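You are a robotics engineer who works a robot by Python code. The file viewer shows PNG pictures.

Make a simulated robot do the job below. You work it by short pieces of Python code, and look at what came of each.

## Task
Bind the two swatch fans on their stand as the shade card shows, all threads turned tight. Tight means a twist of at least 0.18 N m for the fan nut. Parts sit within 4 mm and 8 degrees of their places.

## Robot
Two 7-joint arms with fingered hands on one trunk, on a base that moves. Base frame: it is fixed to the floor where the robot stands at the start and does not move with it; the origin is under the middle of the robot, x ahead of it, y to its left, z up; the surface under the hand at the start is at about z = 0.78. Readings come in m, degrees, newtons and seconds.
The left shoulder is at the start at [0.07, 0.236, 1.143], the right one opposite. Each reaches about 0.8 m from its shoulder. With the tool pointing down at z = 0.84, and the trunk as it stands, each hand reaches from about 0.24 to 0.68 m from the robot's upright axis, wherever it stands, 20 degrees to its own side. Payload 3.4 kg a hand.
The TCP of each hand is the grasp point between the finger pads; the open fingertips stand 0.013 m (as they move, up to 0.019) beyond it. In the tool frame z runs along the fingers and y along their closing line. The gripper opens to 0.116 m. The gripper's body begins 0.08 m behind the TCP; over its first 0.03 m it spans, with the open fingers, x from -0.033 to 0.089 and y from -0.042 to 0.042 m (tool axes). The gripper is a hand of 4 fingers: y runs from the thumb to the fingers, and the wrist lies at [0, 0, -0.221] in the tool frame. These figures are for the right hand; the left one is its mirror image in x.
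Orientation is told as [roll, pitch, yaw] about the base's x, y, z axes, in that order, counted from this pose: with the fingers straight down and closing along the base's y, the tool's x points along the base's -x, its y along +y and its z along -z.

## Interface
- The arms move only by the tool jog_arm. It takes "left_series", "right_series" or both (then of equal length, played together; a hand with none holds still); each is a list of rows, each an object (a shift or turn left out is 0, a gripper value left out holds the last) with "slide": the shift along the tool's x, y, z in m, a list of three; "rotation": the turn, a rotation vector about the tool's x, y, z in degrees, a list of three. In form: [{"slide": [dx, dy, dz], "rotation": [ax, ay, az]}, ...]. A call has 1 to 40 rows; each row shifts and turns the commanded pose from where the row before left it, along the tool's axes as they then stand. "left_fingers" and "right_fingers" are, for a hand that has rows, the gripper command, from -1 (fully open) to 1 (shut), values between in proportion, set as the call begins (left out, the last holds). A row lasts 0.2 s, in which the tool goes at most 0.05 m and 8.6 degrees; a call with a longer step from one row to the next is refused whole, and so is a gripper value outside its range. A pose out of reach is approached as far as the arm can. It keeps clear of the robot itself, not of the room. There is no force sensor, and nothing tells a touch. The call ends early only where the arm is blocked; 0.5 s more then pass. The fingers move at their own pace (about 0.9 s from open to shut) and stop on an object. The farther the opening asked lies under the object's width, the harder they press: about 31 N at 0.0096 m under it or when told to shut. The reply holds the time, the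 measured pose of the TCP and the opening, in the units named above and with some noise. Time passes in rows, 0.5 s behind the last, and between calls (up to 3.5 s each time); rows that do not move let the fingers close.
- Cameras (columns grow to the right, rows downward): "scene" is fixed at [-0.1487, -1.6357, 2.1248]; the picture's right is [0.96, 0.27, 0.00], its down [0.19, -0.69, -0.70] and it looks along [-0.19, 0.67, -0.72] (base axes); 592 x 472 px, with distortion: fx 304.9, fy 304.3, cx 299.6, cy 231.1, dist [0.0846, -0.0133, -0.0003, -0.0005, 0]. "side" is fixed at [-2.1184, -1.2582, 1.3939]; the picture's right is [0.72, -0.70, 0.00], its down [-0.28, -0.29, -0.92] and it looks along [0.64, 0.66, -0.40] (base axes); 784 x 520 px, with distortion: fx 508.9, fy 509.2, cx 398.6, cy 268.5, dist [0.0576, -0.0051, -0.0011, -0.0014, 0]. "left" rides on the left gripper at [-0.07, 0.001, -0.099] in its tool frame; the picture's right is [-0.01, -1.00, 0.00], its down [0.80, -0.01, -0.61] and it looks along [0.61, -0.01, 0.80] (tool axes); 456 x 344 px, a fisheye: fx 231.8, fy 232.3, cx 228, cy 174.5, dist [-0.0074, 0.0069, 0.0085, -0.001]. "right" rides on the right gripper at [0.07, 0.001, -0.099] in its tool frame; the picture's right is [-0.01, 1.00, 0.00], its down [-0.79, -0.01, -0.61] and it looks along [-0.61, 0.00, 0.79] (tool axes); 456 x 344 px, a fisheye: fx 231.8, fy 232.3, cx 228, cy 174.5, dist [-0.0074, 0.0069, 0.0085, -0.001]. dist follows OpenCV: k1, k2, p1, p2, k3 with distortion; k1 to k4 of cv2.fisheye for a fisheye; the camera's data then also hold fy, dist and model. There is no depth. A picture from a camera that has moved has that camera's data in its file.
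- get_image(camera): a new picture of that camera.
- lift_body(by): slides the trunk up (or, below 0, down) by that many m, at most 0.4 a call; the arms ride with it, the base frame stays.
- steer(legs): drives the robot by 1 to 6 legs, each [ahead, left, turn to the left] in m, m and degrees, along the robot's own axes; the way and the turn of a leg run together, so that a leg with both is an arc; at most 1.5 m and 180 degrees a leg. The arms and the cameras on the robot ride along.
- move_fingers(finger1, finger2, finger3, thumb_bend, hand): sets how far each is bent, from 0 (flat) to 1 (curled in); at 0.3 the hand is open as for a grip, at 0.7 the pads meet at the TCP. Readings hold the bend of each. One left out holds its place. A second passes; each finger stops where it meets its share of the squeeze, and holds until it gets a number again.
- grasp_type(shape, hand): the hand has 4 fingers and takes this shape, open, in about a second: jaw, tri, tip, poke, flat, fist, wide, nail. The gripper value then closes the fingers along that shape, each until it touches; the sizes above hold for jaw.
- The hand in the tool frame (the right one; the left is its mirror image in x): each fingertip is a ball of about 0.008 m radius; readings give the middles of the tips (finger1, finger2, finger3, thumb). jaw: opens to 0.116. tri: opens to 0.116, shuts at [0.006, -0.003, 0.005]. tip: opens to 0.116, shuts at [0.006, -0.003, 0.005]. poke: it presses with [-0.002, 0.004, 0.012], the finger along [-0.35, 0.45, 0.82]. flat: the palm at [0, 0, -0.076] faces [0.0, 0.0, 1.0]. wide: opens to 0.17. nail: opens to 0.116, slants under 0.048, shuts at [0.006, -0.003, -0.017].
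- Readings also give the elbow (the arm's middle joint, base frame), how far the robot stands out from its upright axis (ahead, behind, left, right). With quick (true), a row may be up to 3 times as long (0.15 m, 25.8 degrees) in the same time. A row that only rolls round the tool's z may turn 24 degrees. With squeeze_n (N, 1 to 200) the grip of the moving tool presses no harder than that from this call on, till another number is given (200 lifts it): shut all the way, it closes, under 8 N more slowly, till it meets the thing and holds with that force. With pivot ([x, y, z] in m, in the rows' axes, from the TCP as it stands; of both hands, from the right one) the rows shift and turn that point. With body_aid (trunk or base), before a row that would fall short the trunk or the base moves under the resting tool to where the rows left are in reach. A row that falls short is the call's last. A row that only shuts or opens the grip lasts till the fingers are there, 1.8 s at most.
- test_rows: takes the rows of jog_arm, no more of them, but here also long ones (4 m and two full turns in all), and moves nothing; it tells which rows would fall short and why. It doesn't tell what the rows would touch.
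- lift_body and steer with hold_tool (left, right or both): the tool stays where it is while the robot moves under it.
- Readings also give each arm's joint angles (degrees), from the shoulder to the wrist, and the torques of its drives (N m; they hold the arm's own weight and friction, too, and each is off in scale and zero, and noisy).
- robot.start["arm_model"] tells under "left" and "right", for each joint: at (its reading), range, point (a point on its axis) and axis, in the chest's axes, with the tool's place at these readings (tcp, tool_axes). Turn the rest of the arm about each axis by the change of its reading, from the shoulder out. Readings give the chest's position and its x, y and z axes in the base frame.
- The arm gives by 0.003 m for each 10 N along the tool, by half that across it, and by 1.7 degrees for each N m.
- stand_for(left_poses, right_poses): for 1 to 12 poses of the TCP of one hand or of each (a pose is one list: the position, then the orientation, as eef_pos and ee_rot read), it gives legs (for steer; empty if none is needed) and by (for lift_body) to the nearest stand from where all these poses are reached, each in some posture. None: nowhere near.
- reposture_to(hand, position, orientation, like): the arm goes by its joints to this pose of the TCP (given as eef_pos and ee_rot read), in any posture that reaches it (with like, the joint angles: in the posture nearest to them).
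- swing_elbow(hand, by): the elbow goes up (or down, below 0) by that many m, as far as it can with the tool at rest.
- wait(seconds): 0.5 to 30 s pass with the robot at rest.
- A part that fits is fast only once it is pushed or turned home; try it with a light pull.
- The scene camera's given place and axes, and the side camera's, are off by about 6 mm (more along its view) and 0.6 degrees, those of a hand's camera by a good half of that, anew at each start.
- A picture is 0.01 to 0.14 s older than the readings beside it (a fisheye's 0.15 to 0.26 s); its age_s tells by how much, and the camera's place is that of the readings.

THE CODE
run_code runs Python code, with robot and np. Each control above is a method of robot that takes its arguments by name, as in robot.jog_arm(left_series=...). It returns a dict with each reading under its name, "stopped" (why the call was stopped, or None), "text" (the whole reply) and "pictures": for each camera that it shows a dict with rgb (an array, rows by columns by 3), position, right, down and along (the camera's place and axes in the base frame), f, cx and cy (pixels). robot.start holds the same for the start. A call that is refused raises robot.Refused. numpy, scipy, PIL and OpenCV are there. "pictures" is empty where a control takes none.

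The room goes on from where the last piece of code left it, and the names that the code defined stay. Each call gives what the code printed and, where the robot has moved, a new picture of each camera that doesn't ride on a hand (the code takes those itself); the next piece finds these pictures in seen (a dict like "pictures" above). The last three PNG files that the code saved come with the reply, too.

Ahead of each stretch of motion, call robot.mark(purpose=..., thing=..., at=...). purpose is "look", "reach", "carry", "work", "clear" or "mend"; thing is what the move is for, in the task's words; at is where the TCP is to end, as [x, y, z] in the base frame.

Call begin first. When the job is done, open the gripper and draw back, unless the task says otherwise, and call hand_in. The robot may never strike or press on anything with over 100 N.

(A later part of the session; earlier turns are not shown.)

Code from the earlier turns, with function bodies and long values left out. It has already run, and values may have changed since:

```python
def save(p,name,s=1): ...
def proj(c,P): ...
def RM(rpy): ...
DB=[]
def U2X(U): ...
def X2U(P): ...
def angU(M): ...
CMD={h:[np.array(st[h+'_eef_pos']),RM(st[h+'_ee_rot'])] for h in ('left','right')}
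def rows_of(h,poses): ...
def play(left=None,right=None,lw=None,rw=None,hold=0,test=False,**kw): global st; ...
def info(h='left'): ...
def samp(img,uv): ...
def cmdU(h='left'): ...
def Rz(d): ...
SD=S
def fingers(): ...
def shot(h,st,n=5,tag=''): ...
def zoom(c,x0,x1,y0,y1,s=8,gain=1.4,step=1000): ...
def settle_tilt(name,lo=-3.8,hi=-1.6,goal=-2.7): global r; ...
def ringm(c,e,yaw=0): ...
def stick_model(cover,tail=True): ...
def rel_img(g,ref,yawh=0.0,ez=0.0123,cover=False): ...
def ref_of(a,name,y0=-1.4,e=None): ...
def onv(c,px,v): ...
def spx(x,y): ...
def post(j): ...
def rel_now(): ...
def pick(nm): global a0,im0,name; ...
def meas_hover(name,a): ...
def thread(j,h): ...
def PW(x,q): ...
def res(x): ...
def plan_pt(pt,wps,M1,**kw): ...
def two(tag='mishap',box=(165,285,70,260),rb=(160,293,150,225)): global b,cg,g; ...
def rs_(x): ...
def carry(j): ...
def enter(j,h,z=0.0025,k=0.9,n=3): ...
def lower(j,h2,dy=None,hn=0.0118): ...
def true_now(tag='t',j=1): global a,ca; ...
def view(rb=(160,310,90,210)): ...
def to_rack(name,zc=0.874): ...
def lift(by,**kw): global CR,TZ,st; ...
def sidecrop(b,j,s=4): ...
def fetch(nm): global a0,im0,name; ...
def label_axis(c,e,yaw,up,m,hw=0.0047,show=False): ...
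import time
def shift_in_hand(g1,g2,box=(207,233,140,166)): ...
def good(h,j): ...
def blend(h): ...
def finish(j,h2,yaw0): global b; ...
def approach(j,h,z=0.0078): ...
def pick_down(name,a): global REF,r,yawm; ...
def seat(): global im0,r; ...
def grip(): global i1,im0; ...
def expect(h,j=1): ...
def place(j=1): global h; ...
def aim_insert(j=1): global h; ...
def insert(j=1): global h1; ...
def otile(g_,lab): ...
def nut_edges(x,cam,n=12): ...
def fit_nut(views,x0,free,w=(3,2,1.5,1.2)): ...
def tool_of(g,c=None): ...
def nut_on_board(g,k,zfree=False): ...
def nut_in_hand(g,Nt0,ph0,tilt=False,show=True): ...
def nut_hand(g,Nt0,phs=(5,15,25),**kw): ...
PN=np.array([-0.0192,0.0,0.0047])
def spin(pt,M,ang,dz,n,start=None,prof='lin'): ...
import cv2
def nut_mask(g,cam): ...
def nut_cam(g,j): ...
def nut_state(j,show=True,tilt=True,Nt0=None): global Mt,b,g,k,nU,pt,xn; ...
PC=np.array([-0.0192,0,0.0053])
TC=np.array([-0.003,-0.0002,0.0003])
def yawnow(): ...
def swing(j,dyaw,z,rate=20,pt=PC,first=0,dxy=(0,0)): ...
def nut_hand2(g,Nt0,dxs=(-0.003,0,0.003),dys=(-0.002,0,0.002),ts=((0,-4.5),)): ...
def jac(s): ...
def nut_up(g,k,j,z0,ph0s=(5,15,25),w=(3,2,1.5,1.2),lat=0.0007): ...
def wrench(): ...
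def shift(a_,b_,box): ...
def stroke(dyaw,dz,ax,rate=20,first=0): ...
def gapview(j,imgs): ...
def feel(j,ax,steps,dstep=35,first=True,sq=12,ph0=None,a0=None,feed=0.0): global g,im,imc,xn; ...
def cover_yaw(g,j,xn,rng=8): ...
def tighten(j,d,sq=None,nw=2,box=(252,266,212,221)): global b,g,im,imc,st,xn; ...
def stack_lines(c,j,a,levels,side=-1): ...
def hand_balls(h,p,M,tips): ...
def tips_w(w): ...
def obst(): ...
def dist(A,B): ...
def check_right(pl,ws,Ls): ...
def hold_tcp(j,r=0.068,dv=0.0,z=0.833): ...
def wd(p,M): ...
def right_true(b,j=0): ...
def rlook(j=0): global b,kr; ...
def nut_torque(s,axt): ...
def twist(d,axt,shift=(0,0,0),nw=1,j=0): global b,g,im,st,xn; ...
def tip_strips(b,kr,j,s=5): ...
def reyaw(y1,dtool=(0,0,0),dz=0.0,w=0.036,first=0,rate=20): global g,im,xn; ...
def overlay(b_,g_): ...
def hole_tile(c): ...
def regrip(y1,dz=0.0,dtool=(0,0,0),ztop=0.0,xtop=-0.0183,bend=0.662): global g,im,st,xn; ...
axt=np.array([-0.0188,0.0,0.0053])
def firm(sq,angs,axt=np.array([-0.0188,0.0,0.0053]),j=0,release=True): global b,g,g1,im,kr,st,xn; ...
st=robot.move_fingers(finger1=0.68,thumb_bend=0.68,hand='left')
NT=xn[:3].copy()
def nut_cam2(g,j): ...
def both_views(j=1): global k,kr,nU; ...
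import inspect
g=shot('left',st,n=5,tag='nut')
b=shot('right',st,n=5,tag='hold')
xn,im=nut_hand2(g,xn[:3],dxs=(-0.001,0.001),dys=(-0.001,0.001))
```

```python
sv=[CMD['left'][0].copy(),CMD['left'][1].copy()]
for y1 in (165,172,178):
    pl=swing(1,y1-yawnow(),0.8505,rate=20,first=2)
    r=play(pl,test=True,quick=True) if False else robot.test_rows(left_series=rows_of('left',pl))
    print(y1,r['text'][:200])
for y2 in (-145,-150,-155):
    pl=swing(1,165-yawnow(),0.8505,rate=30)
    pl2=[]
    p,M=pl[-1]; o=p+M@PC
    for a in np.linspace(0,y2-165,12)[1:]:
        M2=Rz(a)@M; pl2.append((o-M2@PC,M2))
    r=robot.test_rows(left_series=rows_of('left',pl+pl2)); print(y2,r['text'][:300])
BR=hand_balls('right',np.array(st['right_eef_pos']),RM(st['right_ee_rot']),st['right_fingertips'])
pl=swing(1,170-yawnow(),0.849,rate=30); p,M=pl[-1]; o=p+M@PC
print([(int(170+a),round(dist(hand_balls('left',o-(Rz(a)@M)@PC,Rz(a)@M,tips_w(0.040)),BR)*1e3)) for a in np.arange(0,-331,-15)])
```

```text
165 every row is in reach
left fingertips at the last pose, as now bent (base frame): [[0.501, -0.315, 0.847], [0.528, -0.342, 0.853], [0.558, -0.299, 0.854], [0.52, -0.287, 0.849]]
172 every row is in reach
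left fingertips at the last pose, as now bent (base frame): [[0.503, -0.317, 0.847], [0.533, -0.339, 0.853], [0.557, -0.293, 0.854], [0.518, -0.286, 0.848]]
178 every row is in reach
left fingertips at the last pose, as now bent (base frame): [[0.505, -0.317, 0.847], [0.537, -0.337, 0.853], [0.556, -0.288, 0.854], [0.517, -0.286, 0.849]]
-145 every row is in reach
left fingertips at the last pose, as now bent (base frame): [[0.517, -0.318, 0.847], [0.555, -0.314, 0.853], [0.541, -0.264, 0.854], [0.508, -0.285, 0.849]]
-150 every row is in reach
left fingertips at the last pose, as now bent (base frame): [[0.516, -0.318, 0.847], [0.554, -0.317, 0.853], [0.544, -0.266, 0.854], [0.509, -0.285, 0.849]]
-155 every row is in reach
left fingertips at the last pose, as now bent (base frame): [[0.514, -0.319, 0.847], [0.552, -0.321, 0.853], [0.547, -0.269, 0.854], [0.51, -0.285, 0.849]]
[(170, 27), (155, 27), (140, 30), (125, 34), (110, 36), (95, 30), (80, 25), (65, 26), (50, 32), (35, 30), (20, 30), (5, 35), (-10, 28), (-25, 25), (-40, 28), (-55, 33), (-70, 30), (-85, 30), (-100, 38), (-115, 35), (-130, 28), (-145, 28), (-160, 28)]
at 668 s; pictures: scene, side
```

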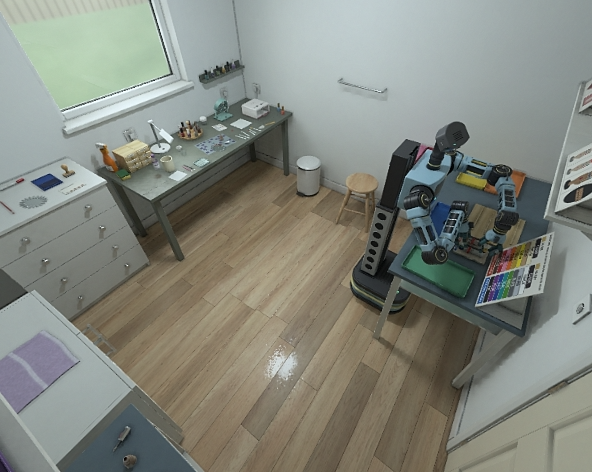

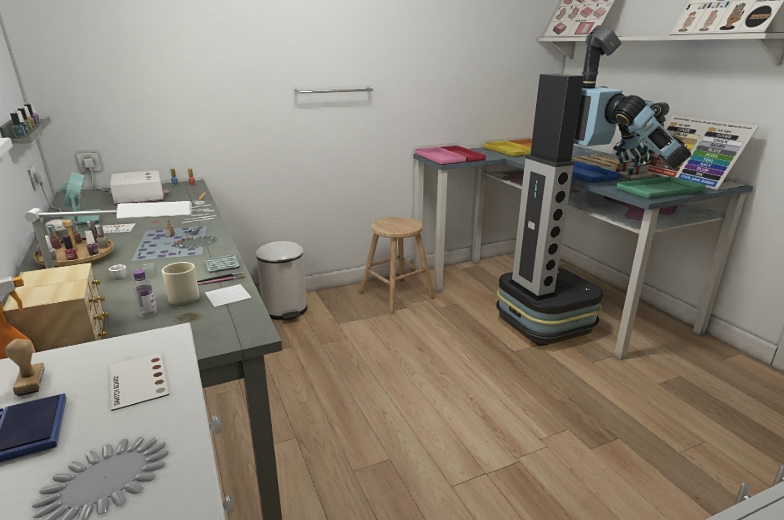

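```python
pl=swing(1,168-yawnow(),0.8508,rate=20,first=2)
robot.mark(purpose='reach',thing='fan nut',at=list(map(float,pl[-1][0])))
play(pl,lw=0.040,quick=True); info(); print(fingers(),st['left_joint angles']); wrench()
g=shot('left',st,n=5,tag='nut'); b=shot('right',st,n=4,tag='hold')
xn,im=nut_hand2(g,[-0.0185,0,0.001])
print('tip depth',hole_tile(g)[0]/-0.6e-3)
save(np.hstack([zoom(g,140,300,70,270,3,1.3),zoom(b,160,290,130,330,3,2.0)[::-1,::-1]]),'b.png')
```

```text
t 670.8 left U [ 0.6002 -0.1162  0.8556] ang [  0.2   4.5 168. ] err mm [-0.1 -1.2 -1.8] w 0.042 bend [0.56, 0.56, 0.56, 0.55]
[[27.0, 5.4], [27.8, 4.6], [-27.6, 4.0], [-29.1, 4.4]] [90.8, 4.4, -99.8, 79.3, -91.6, 78.4, 153.4]
F [0.3 0.1 0. ] j7 0.11
nut in tool [-18.1  -0.8  -0.1] phase 27.7 tilt [ 0.8 -3.9] fit 0.18 sc 66
tip depth -0.0
at 671 s; pictures: scene, side, b.png
```

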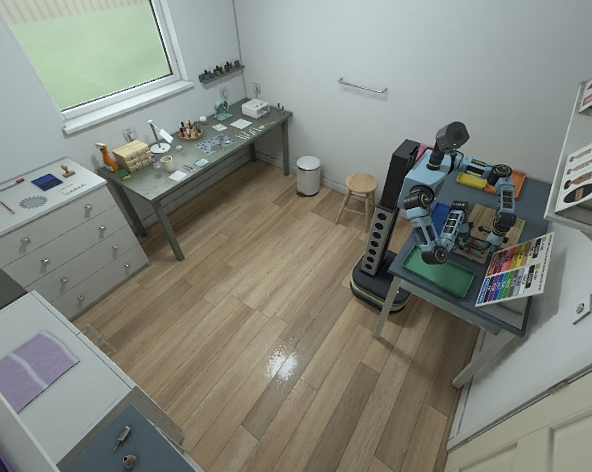

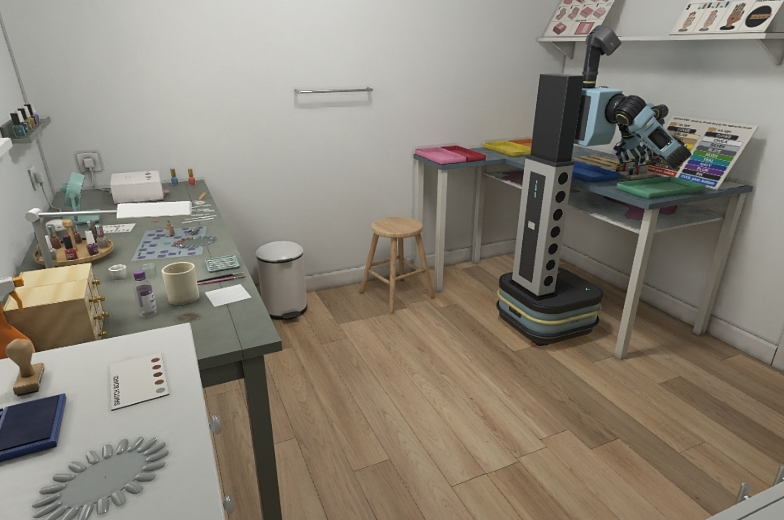

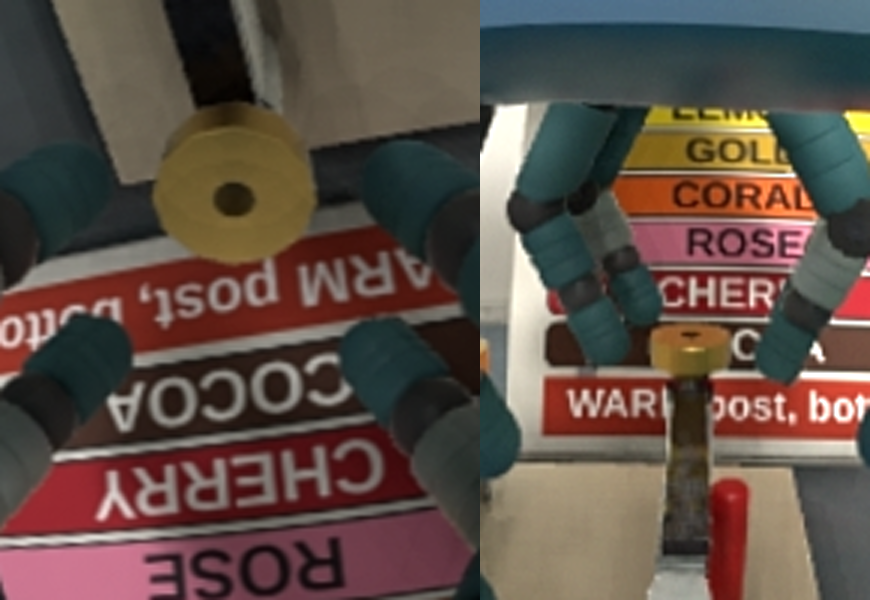

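```python
ax=np.array([-0.0188,0,0.0053])
pl=stroke(-314,-0.0007,ax,rate=22,first=1)
robot.mark(purpose='work',thing='fan nut',at=list(map(float,pl[-1][0])))
ph_a=xn[3]
play(pl,lw=0.012,quick=True,squeeze_n=12); info(); print(fingers(),st['left_joint angles']); wrench()
g=shot('left',st,n=5,tag='nut'); b=shot('right',st,n=4,tag='hold')
xn,im=nut_hand2(g,[-0.0185,0,0.001])
save(np.hstack([zoom(g,140,300,70,270,3,1.3),zoom(b,160,290,130,330,3,2.0)[::-1,::-1]]),'b.png')
```

```text
t 675.5 left U [ 0.5976 -0.1007  0.8552] ang [  -0.1    4.8 -146.1] err mm [ 0.   0.3 -1.5] w 0.02 bend [0.64, 0.72, 0.72, 0.62]
[[18.2, 3.3], [5.4, 1.0], [-6.2, 0.7], [-17.9, 3.7]] [89.7, 4.5, -98.5, 79.5, -93.5, 83.1, -160.5]
F [ 2.7  2.3 -1.1] j7 0.12
nut in tool [-17.9  -0.2  -0.1] phase 21.9 tilt [-0.8 -3. ] fit 0.18 sc 52
at 676 s; pictures: scene, side, b.png
```

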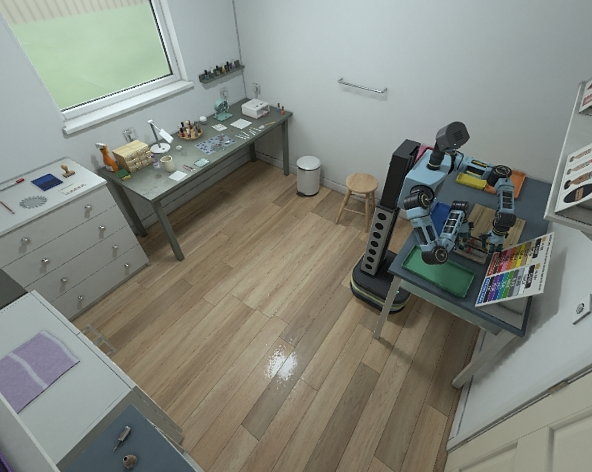

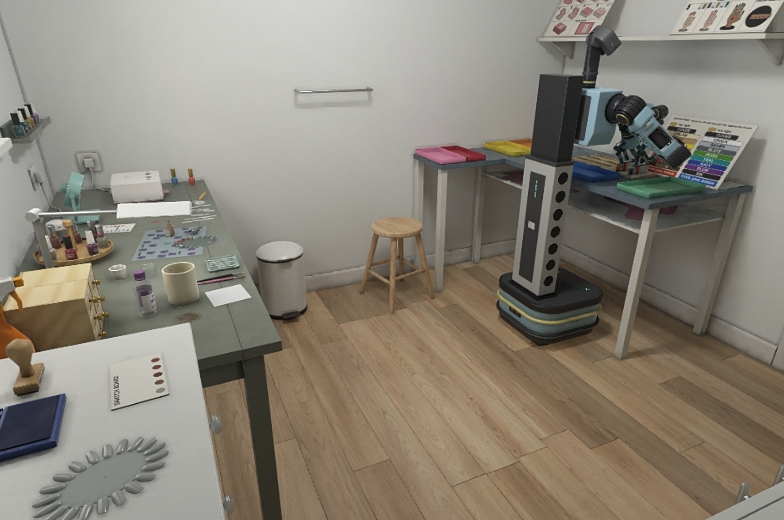

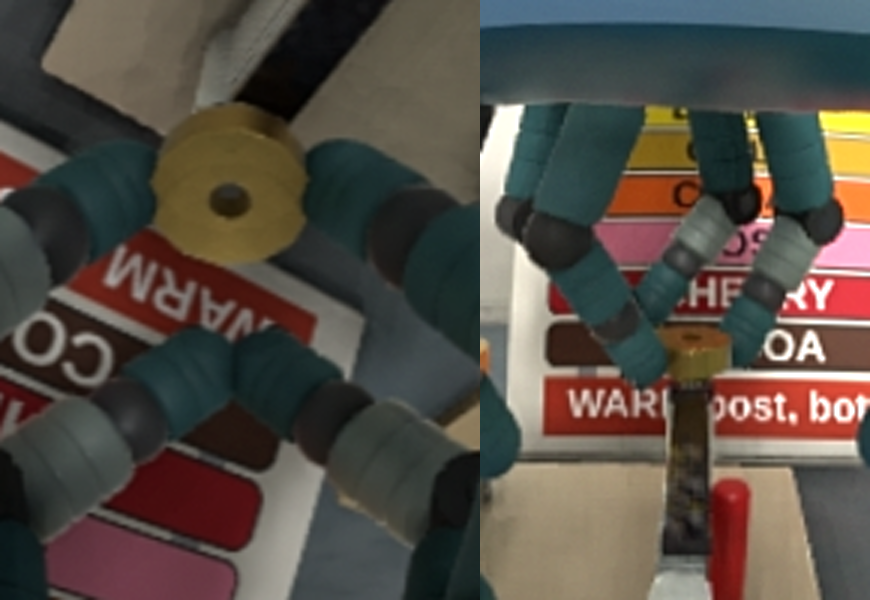

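```python
def back(z,y1=168,**k_):
    global g,b,xn,im
    pl=swing(1,(y1-yawnow()),z,rate=24,first=1,**k_)
    robot.mark(purpose='reach',thing='fan nut',at=list(map(float,pl[-1][0])))
    play(pl,lw=0.040,quick=True); info(); print(fingers()); wrench()
    g=shot('left',st,n=5,tag='nut'); b=shot('right',st,n=4,tag='hold')
    xn,im=nut_hand2(g,[-0.0185,0,0.001]); h_=hole_tile(g); print('tip depth %.2f'%(h_[0]/-0.6e-3),'nut top z %.4f'%(np.array(st['left_eef_pos'])+RM(st['left_ee_rot'])@xn[:3])[2])
    save(np.hstack([zoom(g,170,280,80,280,3,1.3),zoom(b,170,280,110,310,3,2.0)[::-1,::-1]]),'b.png')
back(0.8503)
```

```text
t 680.4 left U [ 0.6012 -0.1157  0.8558] ang [  0.3   5.1 168.1] err mm [ 0.9 -0.8 -1.1] w 0.0405 bend [0.56, 0.56, 0.56, 0.56]
[[28.0, 3.9], [27.8, 6.0], [-27.5, 5.0], [-27.9, 4.1]]
F [ 0.3 -0.7 -1.8] j7 0.0
nut in tool [-18.6  -1.3  -0.5] phase 5.8 tilt [ 1.  -4.3] fit 0.17 sc 72
tip depth 2.59 nut top z 0.8547
at 680 s; pictures: scene, side, b.png
```

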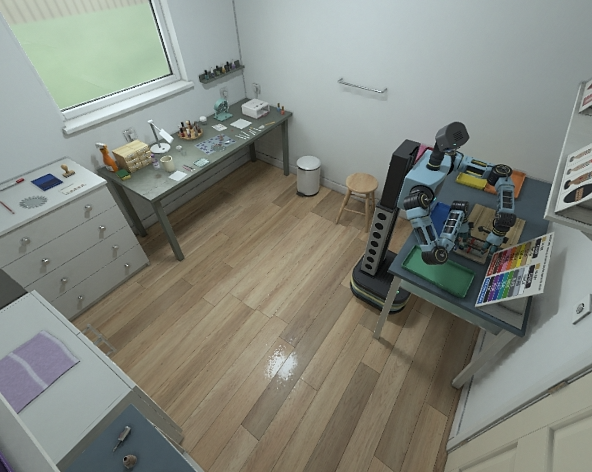

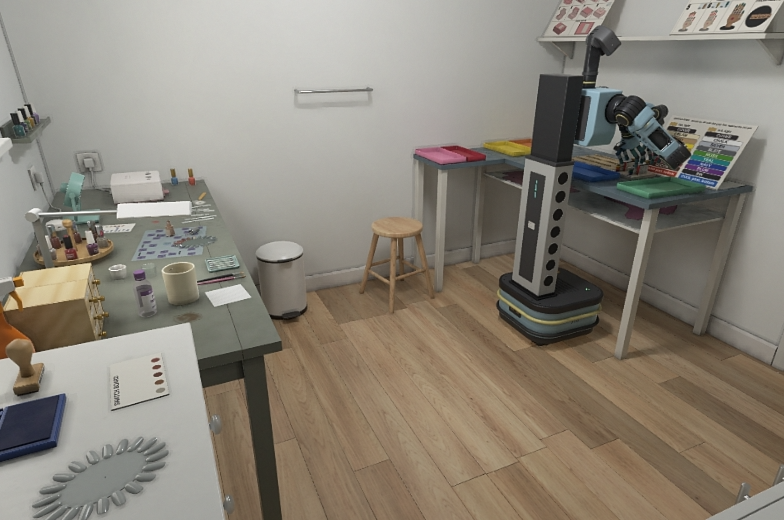

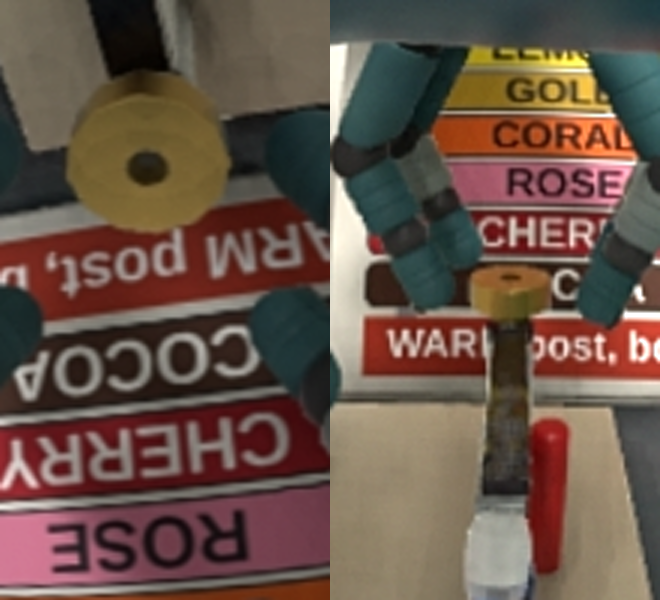

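```python
BK=[(g,b)]
def fwd(dy=-314,dz=-0.0006):
    global g,xn,im
    pl=stroke(dy,dz,ax,rate=22,first=1)
    robot.mark(purpose='work',thing='fan nut',at=list(map(float,pl[-1][0])))
    ph_a=xn[3]
    play(pl,lw=0.012,quick=True,squeeze_n=12); info(); print(fingers()); F=wrench()
    g=shot('left',st,n=4,tag='nut'); xn,im=nut_hand2(g,[-0.0185,0,0.001]); print('dphase %.1f'%((xn[3]-ph_a+15)%30-15),'tip depth %.2f'%(hole_tile(g)[0]/-0.6e-3)); return F
F=fwd()
if not st['stopped'] and np.linalg.norm(F)<8 and xn[2]<0.004:
    back(0.8500); BK.append((g,b))
```

```text
t 685.3 left U [ 0.5983 -0.1009  0.8552] ang [   0.     4.9 -146.1] err mm [ 0.7  0.1 -1.1] w 0.0189 bend [0.64, 0.72, 0.72, 0.63]
[[17.6, 3.8], [5.9, 0.8], [-6.7, 0.4], [-17.9, 3.6]]
F [ 1.1  1.3 -1.6] j7 0.05
nut in tool [-18.4  -0.5   0.4] phase 3.1 tilt [-0.5 -3.4] fit 0.15 sc 56
dphase -2.7 tip depth 2.25
t 689.9 left U [ 0.6    -0.1135  0.8551] ang [  0.1   4.9 168.1] err mm [-0.3  1.5 -1.5] w 0.0406 bend [0.56, 0.56, 0.57, 0.56]
[[27.7, 3.5], [28.1, 4.5], [-26.5, 4.0], [-28.1, 4.2]]
F [0.3 0.4 0.7] j7 0.09
nut in tool [-17.7  -0.1   0.9] phase 19.2 tilt [ 0.7 -3.9] fit 0.17 sc 68
tip depth 2.45 nut top z 0.8527
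at 690 s; pictures: scene, side, b.png
```

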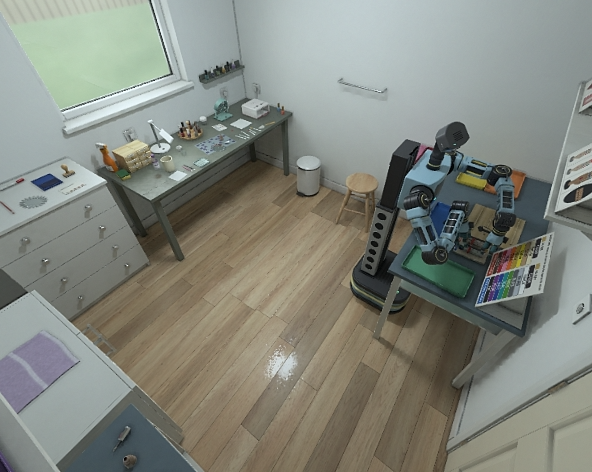

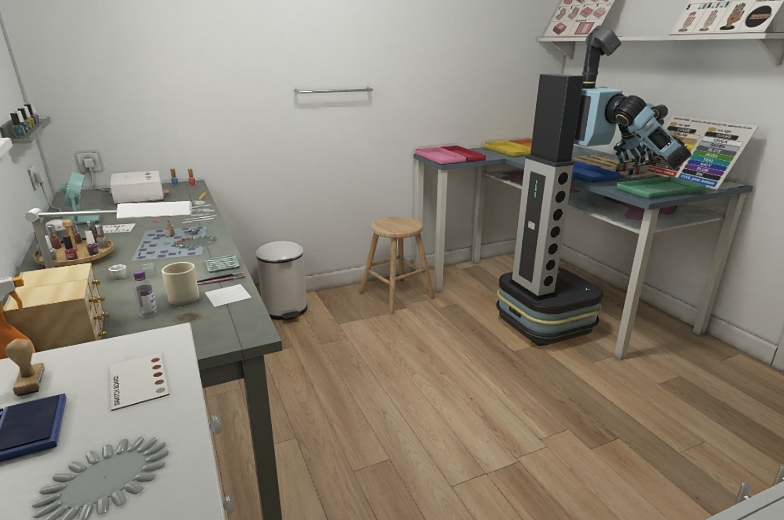

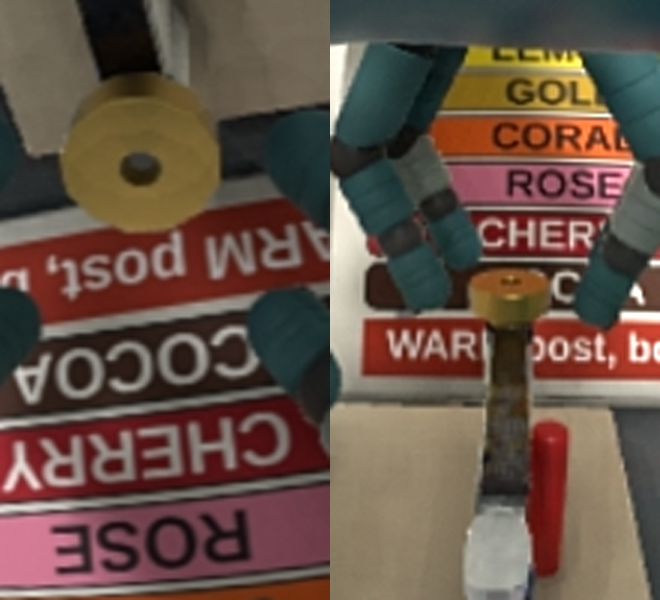

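```python
F=fwd(-314,-0.0006)
if not st['stopped'] and np.linalg.norm(F)<8 and xn[2]<0.004:
    back(0.8494); BK.append((g,b))
    kr,_=right_true(b,1); save(tip_strips(b,kr,1),'a.png',1.2)
```

```text
t 694.6 left U [ 0.5965 -0.1012  0.8561] ang [   0.     4.9 -146. ] err mm [-1.1 -0.2  0.1] w 0.0178 bend [0.63, 0.72, 0.72, 0.63]
[[17.9, 3.8], [6.1, 0.5], [-5.6, -0.3], [-16.5, 4.0]]
F [-1.9  0.9 -2.9] j7 0.0
nut in tool [-18.1  -0.1   1.8] phase 15.2 tilt [-0.5 -3.3] fit 0.20 sc 48
dphase -4.0 tip depth 1.81
t 699.2 left U [ 0.6015 -0.1142  0.8559] ang [  0.1   4.9 167.9] err mm [ 1.2  0.8 -0.1] w 0.0397 bend [0.56, 0.56, 0.56, 0.57]
[[28.1, 5.1], [28.3, 4.2], [-27.2, 5.1], [-28.2, 4.4]]
F [ 0.6 -0.5 -0.6] j7 0.13
nut in tool [-18.5  -0.2   1.9] phase 4.2 tilt [ 0.5 -3.7] fit 0.24 sc 63
tip depth 1.86 nut top z 0.8524
right true-cmd [-3.2 -0.6  2.1] ang [ -0.4 -23.9   3.8] fit 0.24
[[-128.8, 37.0, 851.7], [-94.2, 40.3, 865.6], [-88.2, -42.1, 867.0], [-124.1, -44.3, 852.9]]
at 699 s; pictures: scene, side, b.png, a.png
```

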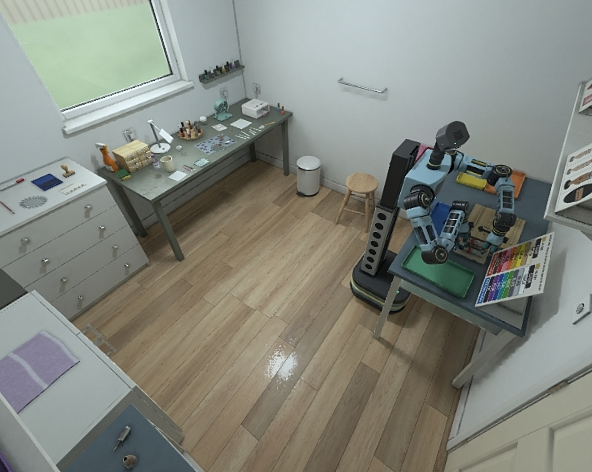

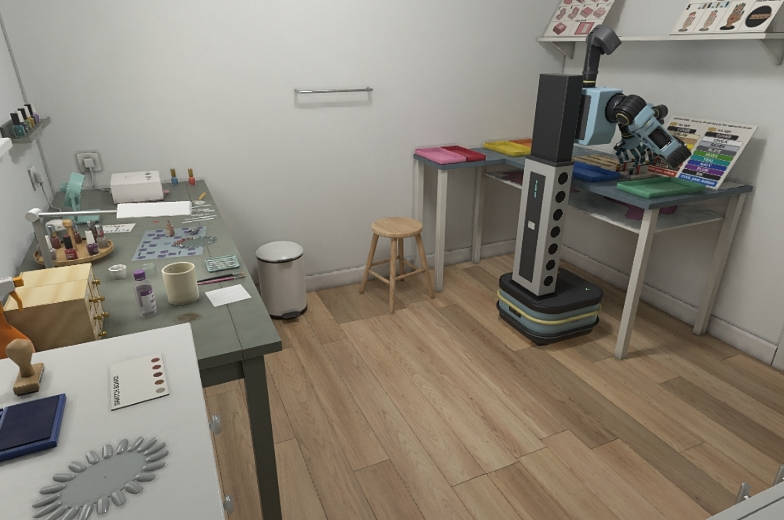

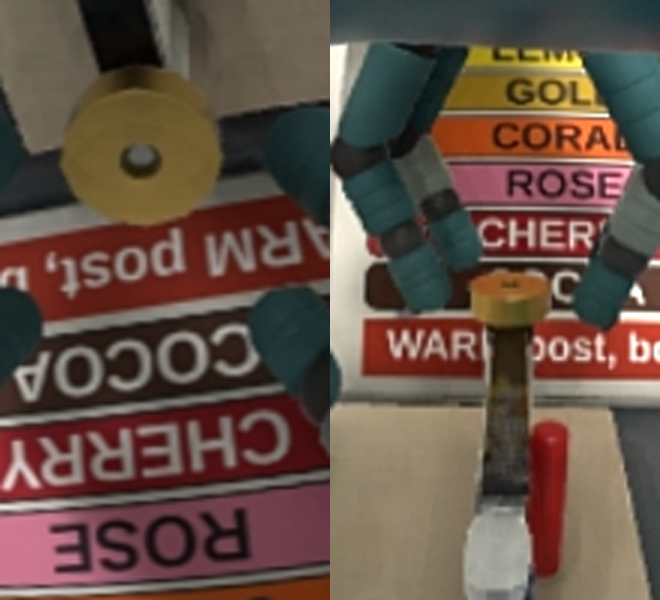

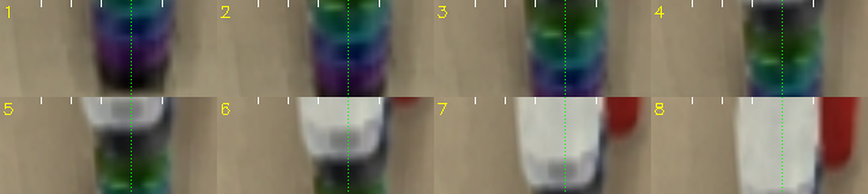

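```python
F=fwd(-314,-0.0007)
if not st['stopped'] and np.linalg.norm(F)<8 and xn[2]<0.0045:
    back(0.8490); BK.append((g,b))
    kr,_=right_true(b,1); save(tip_strips(b,kr,1),'a.png',1.2)
```

```text
t 703.9 left U [ 0.5975 -0.1011  0.8547] ang [  -0.2    4.8 -146.3] err mm [-0.  -0.2 -0.6] w 0.0164 bend [0.63, 0.72, 0.72, 0.64]
[[18.3, 5.3], [5.7, 0.2], [-5.5, 1.1], [-17.5, 4.6]]
F [ 1.8  1.9 -0.8] j7 -0.01
nut in tool [-17.9   0.2   2.8] phase 1.2 tilt [ 0.4 -3.3] fit 0.19 sc 44
dphase -3.0 tip depth 0.93
t 708.6 left U [ 0.5998 -0.1137  0.8562] ang [  0.3   5.  168.1] err mm [-0.5  1.3  0.6] w 0.0398 bend [0.56, 0.56, 0.57, 0.56]
[[28.1, 4.0], [28.2, 4.2], [-27.2, 5.4], [-28.4, 5.0]]
F [ 0.6 -0.2 -1.2] j7 0.03
nut in tool [-18.2   0.4   2.7] phase 16.7 tilt [ 0.5 -3.9] fit 0.20 sc 64
tip depth 1.04 nut top z 0.8519
right true-cmd [-3.2 -0.6  2.1] ang [ -0.4 -23.9   3.8] fit 0.24
[[-128.8, 37.0, 851.7], [-94.2, 40.3, 865.6], [-88.2, -42.1, 867.0], [-124.1, -44.3, 852.9]]
at 709 s; pictures: scene, side, b.png, a.png
```

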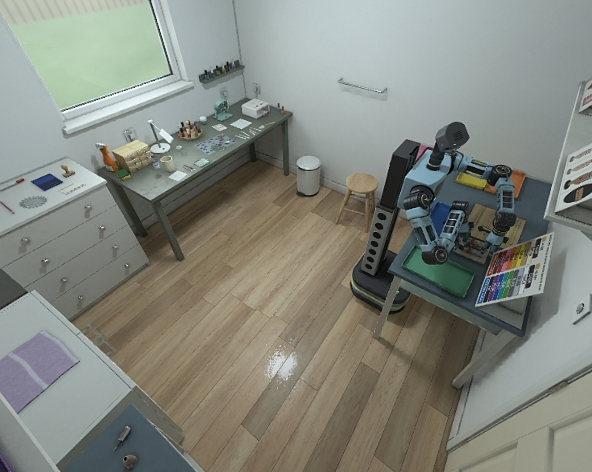

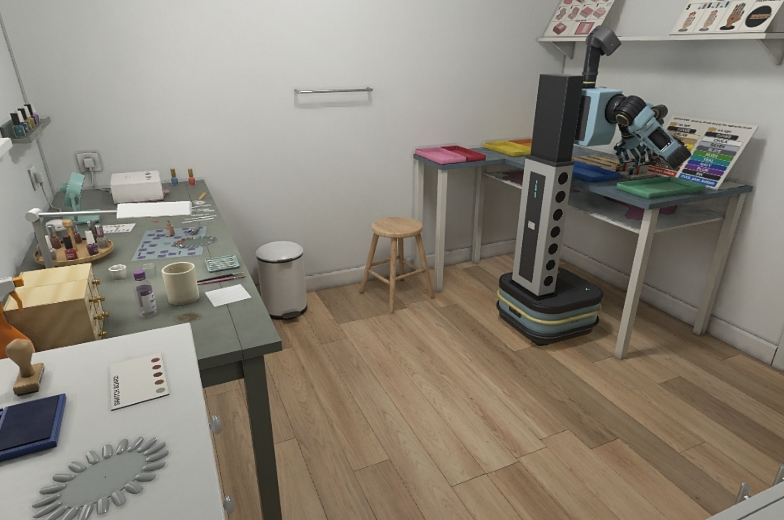

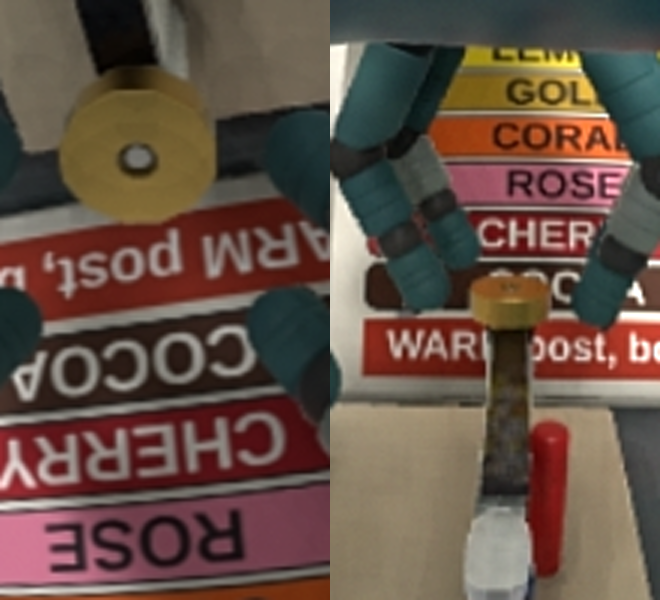

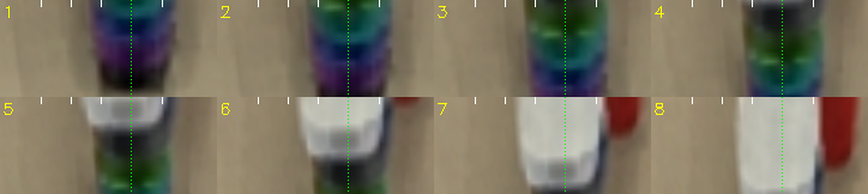

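```python
def rect(b,kr,z,r0,r1,j=1):
    rr=np.arange(r0,r1,0.0005); oo=np.arange(0.022,-0.01401,-0.0002); P=post(j)
    Q=np.stack(np.broadcast_arrays(-rr[:,None],oo[None,:],0.0),-1)@Rz(SD['yaw']).T+np.r_[P[:2],z]
    p=proj(kr,U2X(Q.reshape(-1,3))).reshape(len(rr),len(oo),2); return samp(b['rgb'],np.clip(p,1,[454,342])),rr,oo
def stack_r(b,kr,j=1):
    out=[]
    c,rr,oo=rect(b,kr,0.8371,0.068,0.082,j); L=c.max(-1).mean(0); d=np.gradient(L); s=(oo>-0.001)&(oo<0.018); w=np.clip(-d,0,None)**3*s; out.append(np.degrees(((w*oo).sum()/w.sum()-0.0055)/0.075))
    for n in (1,3,5):
        c,rr,oo=rect(b,kr,SD['z']+0.005*n-0.001,0.107,0.111,j); L=c[...,0].mean(0); d=np.gradient(L); wl=np.clip(-d,0,None)**3; wr=np.clip(d,0,None)**3
        out.append(np.degrees(((wl*oo).sum()/wl.sum()+(wr*oo).sum()/wr.sum())/2/0.109))
    c,rr,oo=rect(b,kr,0.8311,0.100,0.108,j); L=c[...,2].mean(0); d=np.gradient(L); wl=np.clip(d,0,None)**3*(oo>0); out.append(np.degrees(((wl*oo).sum()/wl.sum()-0.0075)/0.104))
    return np.array(out).round(1)
for g_,b_ in BK: print(stack_r(b_,kr))
c,rr,oo=rect(b,kr,0.8371,0.0,0.11); im_=np.clip(c*2.3,0,255).astype(np.uint8).copy(); im_[::3,110]=(0,255,0)
save(cv2.resize(im_,None,fx=1,fy=2.5),'a.png',1.0)
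```

```text
[-0.3 -0.  -0.3 -0.   0.1]
[-0.2  0.1 -0.2  0.1  0.1]
[-0.1  0.1 -0.1  0.1  0.1]
[-0.2  0.2 -0.1  0.1  0. ]
at 709 s; pictures: a.png
```

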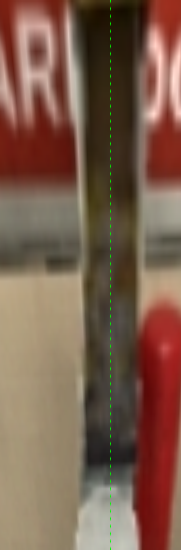

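```python
def check(ph0=None,show=True):
    global g,b,xn,im,kr
    g=shot('left',st,n=4,tag='feel'); b=shot('right',st,n=4,tag='hold')
    o=max((nut_in_hand2(g,xn[:3]+[dx,0,0],ph,np.array([0,-4.])) for ph in (5,15,25) for dx in (-0.001,0.001)),key=lambda r:r[2]); xn=o[0]
    y=nut_torque(st,ax); s_=stack_r(b,kr); td=hole_tile(g)[0]/-0.6e-3
    print('t %.1f yaw %.0f (%.1f) nut'%(st['t'],yawnow(),angU(RM(st['left_ee_rot']))[2]),(xn[:3]*1e3).round(1),'ph %.1f sc %.0f tip %.2f j7 %.2f'%(xn[3]%30,o[2],td,st['left_joint torques'][6]),'F,T',y.round(2),'stack',s_,fingers()[::3],'ez %.1f'%((st['left_eef_pos'][2]-CMD['left'][0][2])*1e3))
    if show: save(np.hstack([zoom(g,170,280,80,280,3,1.3),zoom(b,170,280,110,310,3,2.0)[::-1,::-1]]),'b.png')
    return y,s_
CMD0=CMD['left'][0].copy()
p,M=CMD['left']; pl=stroke(-128,-0.0003,ax,rate=22,first=1); pl=[(p_+[0,0,-0.0006],M_) for p_,M_ in pl]
robot.mark(purpose='work',thing='fan nut',at=list(map(float,pl[-1][0])))
ph0=xn[3]
play(pl,lw=0.012,quick=True,squeeze_n=12); y,s_=check()
```

```text
t 711.6 yaw 40 (39.7) nut [-17.5   0.1   2.9] ph 15.7 sc 51 tip 0.63 j7 0.04 F,T [ 4.42 -3.25 -0.18  0.06] stack [0.1 0.  0.  0.2 0.3] [[18.5, 5.0], [-16.8, 5.0]] ez -0.0
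at 712 s; pictures: scene, side, b.png
```

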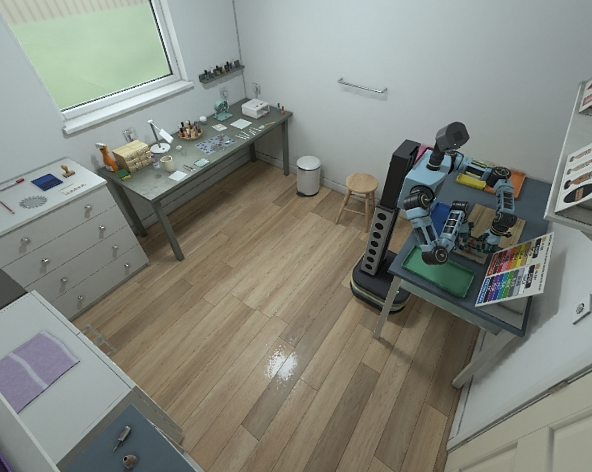

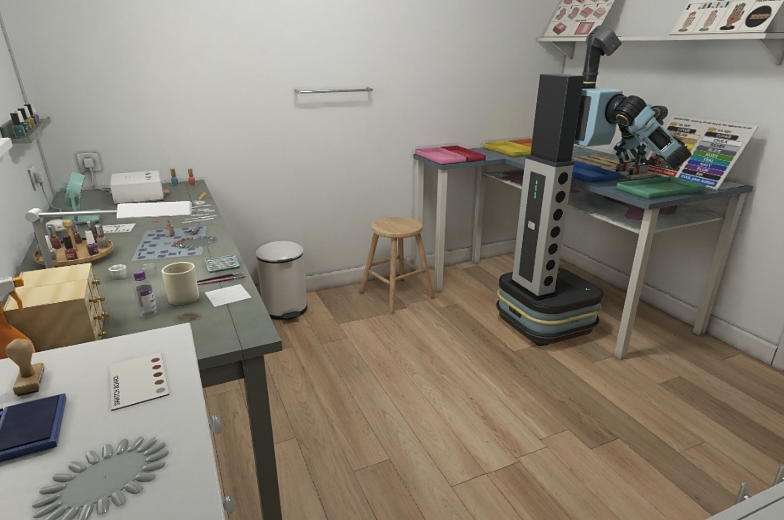

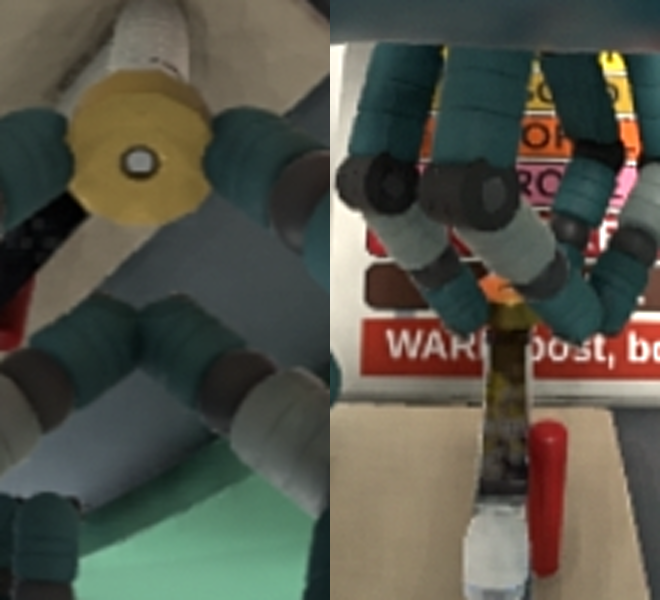

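```python
def go_on(d,shift=(0,0,0),dz=-0.0001):
    pl=stroke(-d,dz,ax,rate=20); n=len(pl); pl=[(p_+U2X(np.array(shift,float))*(i+1)/n,M_) for i,(p_,M_) in enumerate(pl)]
    play(pl,quick=True); return check()
ph0=xn[3]
for i in range(3):
    y,s_=go_on(40,shift=(0.0002,-0.0006,0) if i==0 else (0,0,0))
    dph=(xn[3]-ph0+15)%30-15
    if st['stopped'] or abs(dph)>4 or y[3]>0.16 or st['left_joint torques'][6]<-0.13 or abs(np.median(s_))>0.8 or np.linalg.norm(y[:3])>9 or xn[2]>0.0042: print('stop',dph); break
    ph0=xn[3]
```

```text
t 713.0 yaw -0 (-0.1) nut [-17.6   1.1   2.8] ph 19.1 sc 42 tip 1.35 j7 -0.04 F,T [ 2.12 -1.1  -0.7   0.05] stack [ 0.   0.  -0.1  0.1  0.3] [[18.5, 5.0], [-16.8, 5.0]] ez 0.5
t 714.6 yaw -40 (-40.0) nut [-17.1   0.5   4.3] ph 16.9 sc 48 tip 0.43 j7 -0.05 F,T [ 0.81 -0.49 -2.11  0.05] stack [ 0.2 -0.  -0.   0.1  0.4] [[18.5, 5.0], [-16.8, 5.0]] ez 0.1
stop -2.1432271316196925
at 715 s; pictures: scene, side, b.png
```

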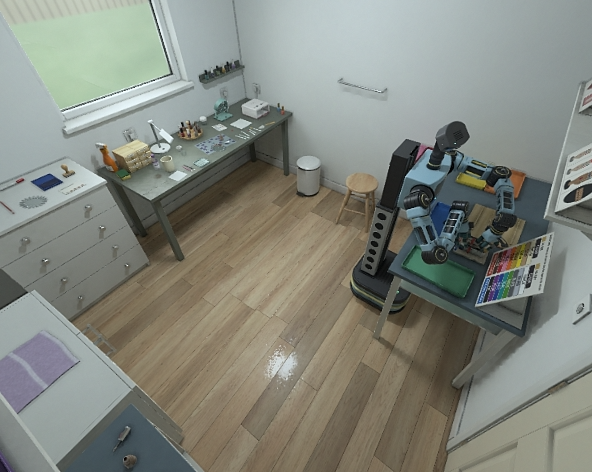

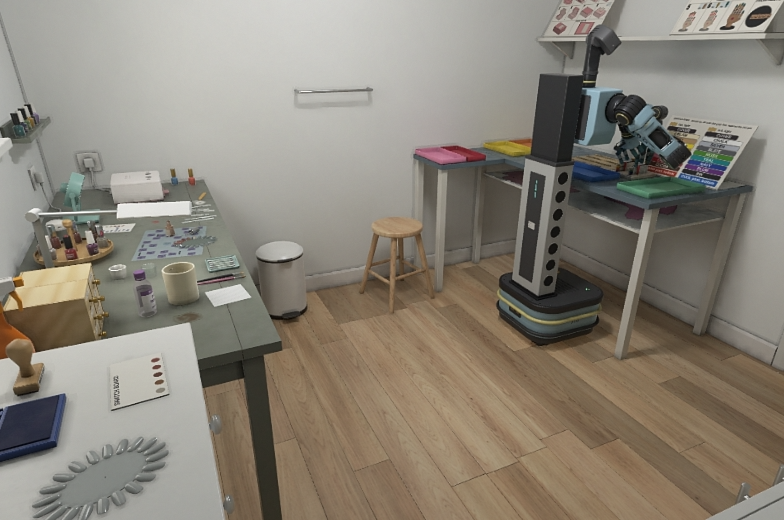

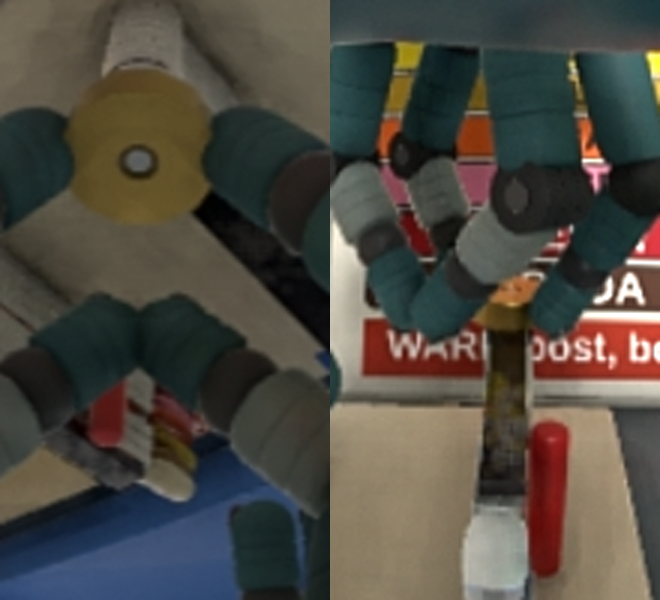

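```python
pl=swing(1,45-yawnow(),0.8460,rate=22,first=1)
# keep height until the fingers are past the rear of the stack, then sink
robot.mark(purpose='reach',thing='fan nut',at=list(map(float,pl[-1][0])))
play(pl,lw=0.038,quick=True); info()
xn[:3]=[-0.0183,0,0.001]; y,s_=check()
```

```text
t 717.4 left U [ 0.5681 -0.1248  0.8525] ang [ 0.2  5.  45. ] err mm [-0.7 -0.5 -0.1] w 0.0384 bend [0.56, 0.57, 0.57, 0.57]
t 717.4 yaw 45 (45.0) nut [-19.3  -1.2   0.1] ph 22.5 sc 64 tip 0.77 j7 0.12 F,T [ 0.83  0.47 -0.68 -0.11] stack [ 0.1  0.  -0.   0.   0.5] [[28.3, 5.2], [-26.5, 3.4]] ez -0.1
at 717 s; pictures: scene, side, b.png
```

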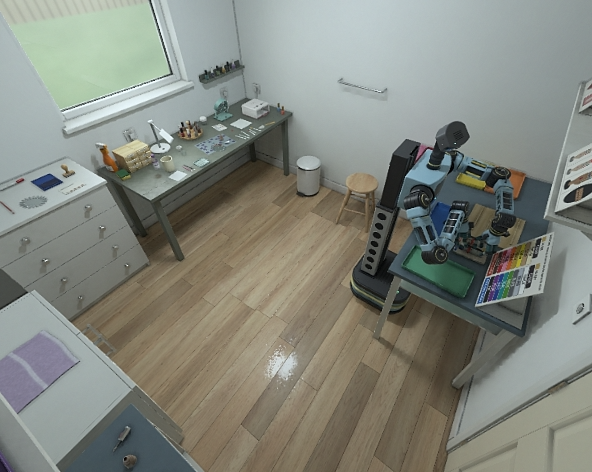

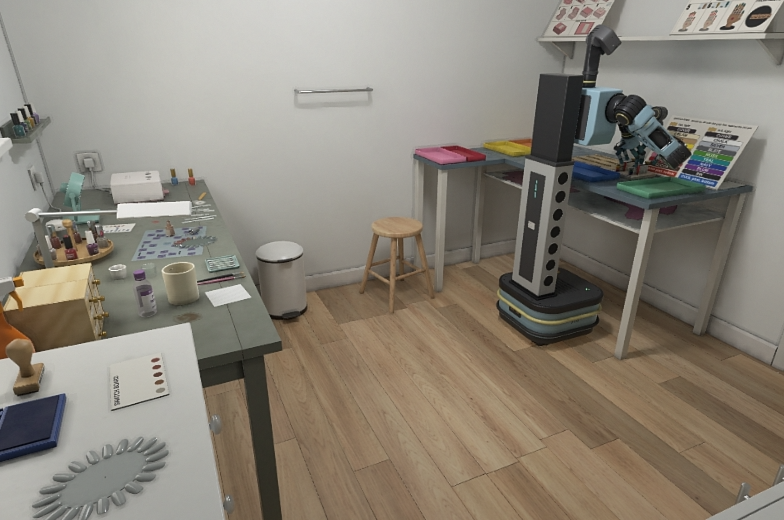

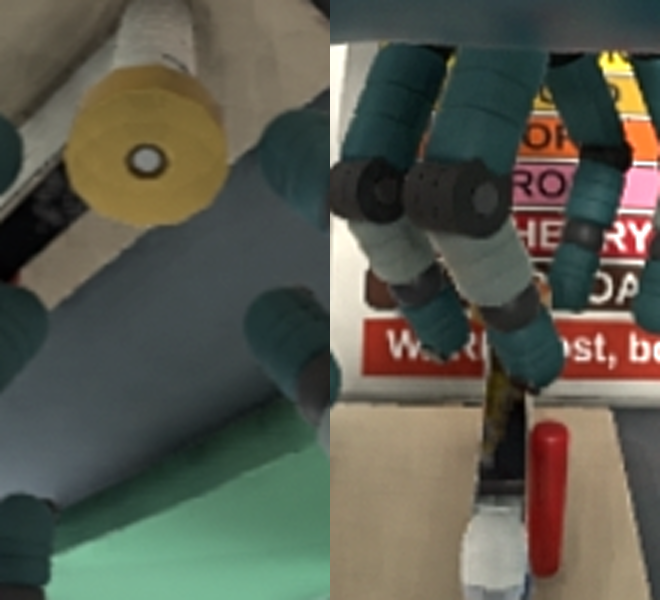

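```python
p,M=CMD['left']; CM=(p+M@np.array([-0.0006,-0.0009,0]),M)
sv=[p.copy(),M.copy()]; CMD['left']=[CM[0],CM[1]]; pl=stroke(-40,0,ax,rate=20,first=1); CMD['left']=sv
robot.mark(purpose='work',thing='fan nut',at=list(map(float,pl[-1][0])))
ph0=xn[3]
play(pl,lw=0.012,quick=True,squeeze_n=13); y,s_=check()
dph=(xn[3]-ph0+15)%30-15; print('dph',dph)
if not(st['stopped'] or abs(dph)>5 or y[3]>0.16 or st['left_joint torques'][6]<-0.13 or abs(np.median(s_))>0.8 or np.linalg.norm(y[:3])>9 or xn[2]>0.003):
    y,s_=go_on(40,dz=0)
```

```text
t 719.5 yaw 5 (5.0) nut [-17.3  -0.    0.4] ph 21.6 sc 47 tip 0.83 j7 0.02 F,T [ 2.05 -2.19 -1.45  0.02] stack [ 1.4 -0.2  0.1  0.6  1.3] [[17.0, 4.3], [-17.3, 3.8]] ez -0.4
dph -0.8478045412343853
t 720.9 yaw -35 (-34.8) nut [-18.1  -0.7   0.8] ph 30.0 sc 54 tip 0.51 j7 -0.14 F,T [ 1.56 -1.47  0.09  0.15] stack [3.5 1.1 1.4 1.5 3.1] [[17.0, 4.3], [-17.3, 3.8]] ez -1.3
at 721 s; pictures: scene, side, b.png
```

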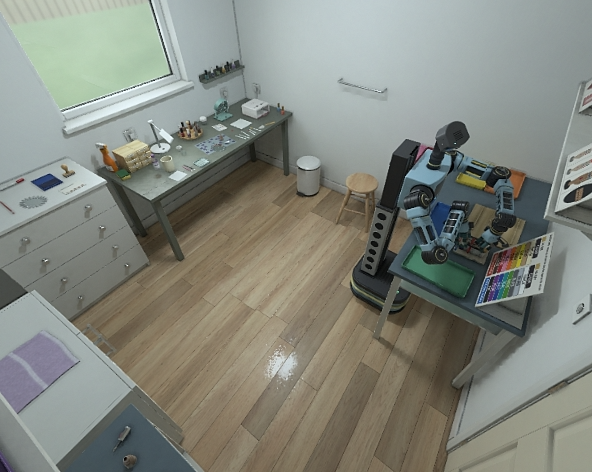

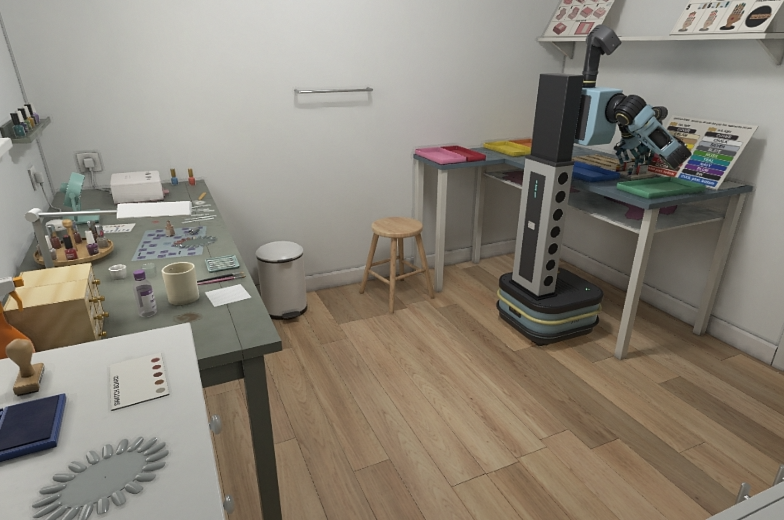

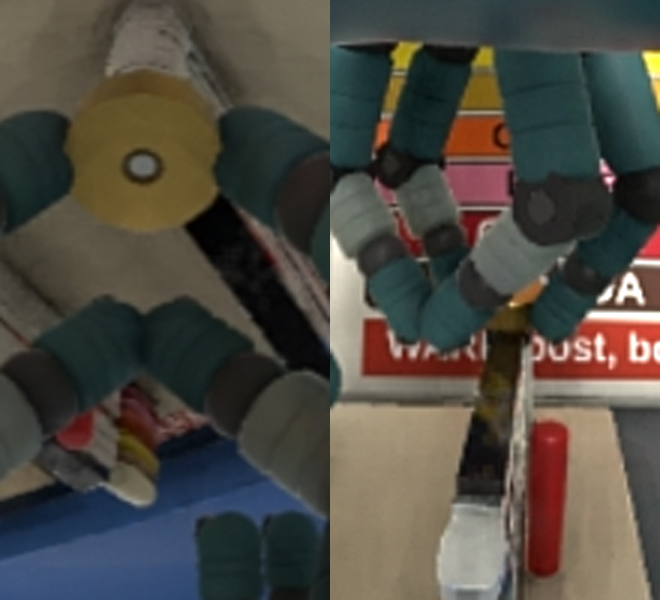

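```python
Ls=[c for c in DB if c['hand']=='left' and c['tag'] in('tight','feel','nut','run')][-60:]
tiles=[]
for c in Ls:
    try:
        cx,sc,T,ya=hole_tile(c)
    except Exception as e: continue
    j_=0 if X2U(c['tcp'])[1]>-0.07 else 1
    if c['tcp'][2]>0.866 or sc<35: continue
    T=cv2.resize(T[15:86,15:86],(120,120),interpolation=cv2.INTER_CUBIC)
    cv2.putText(T,'%d %s y%d'%(c['id'],'WC'[j_],ya),(1,11),0,0.38,(255,255,255),1); cv2.putText(T,'%.2f w%d'%(cx/-0.6e-3,c['w']*1e3),(1,116),0,0.38,(255,255,255),1); tiles.append(T)
while len(tiles)%10: tiles.append(np.zeros((120,120,3),np.uint8))
save(np.vstack([np.hstack(tiles[i:i+10]) for i in range(0,len(tiles),10)]),'a.png',1.0)
```

```text
at 721 s; pictures: a.png
```

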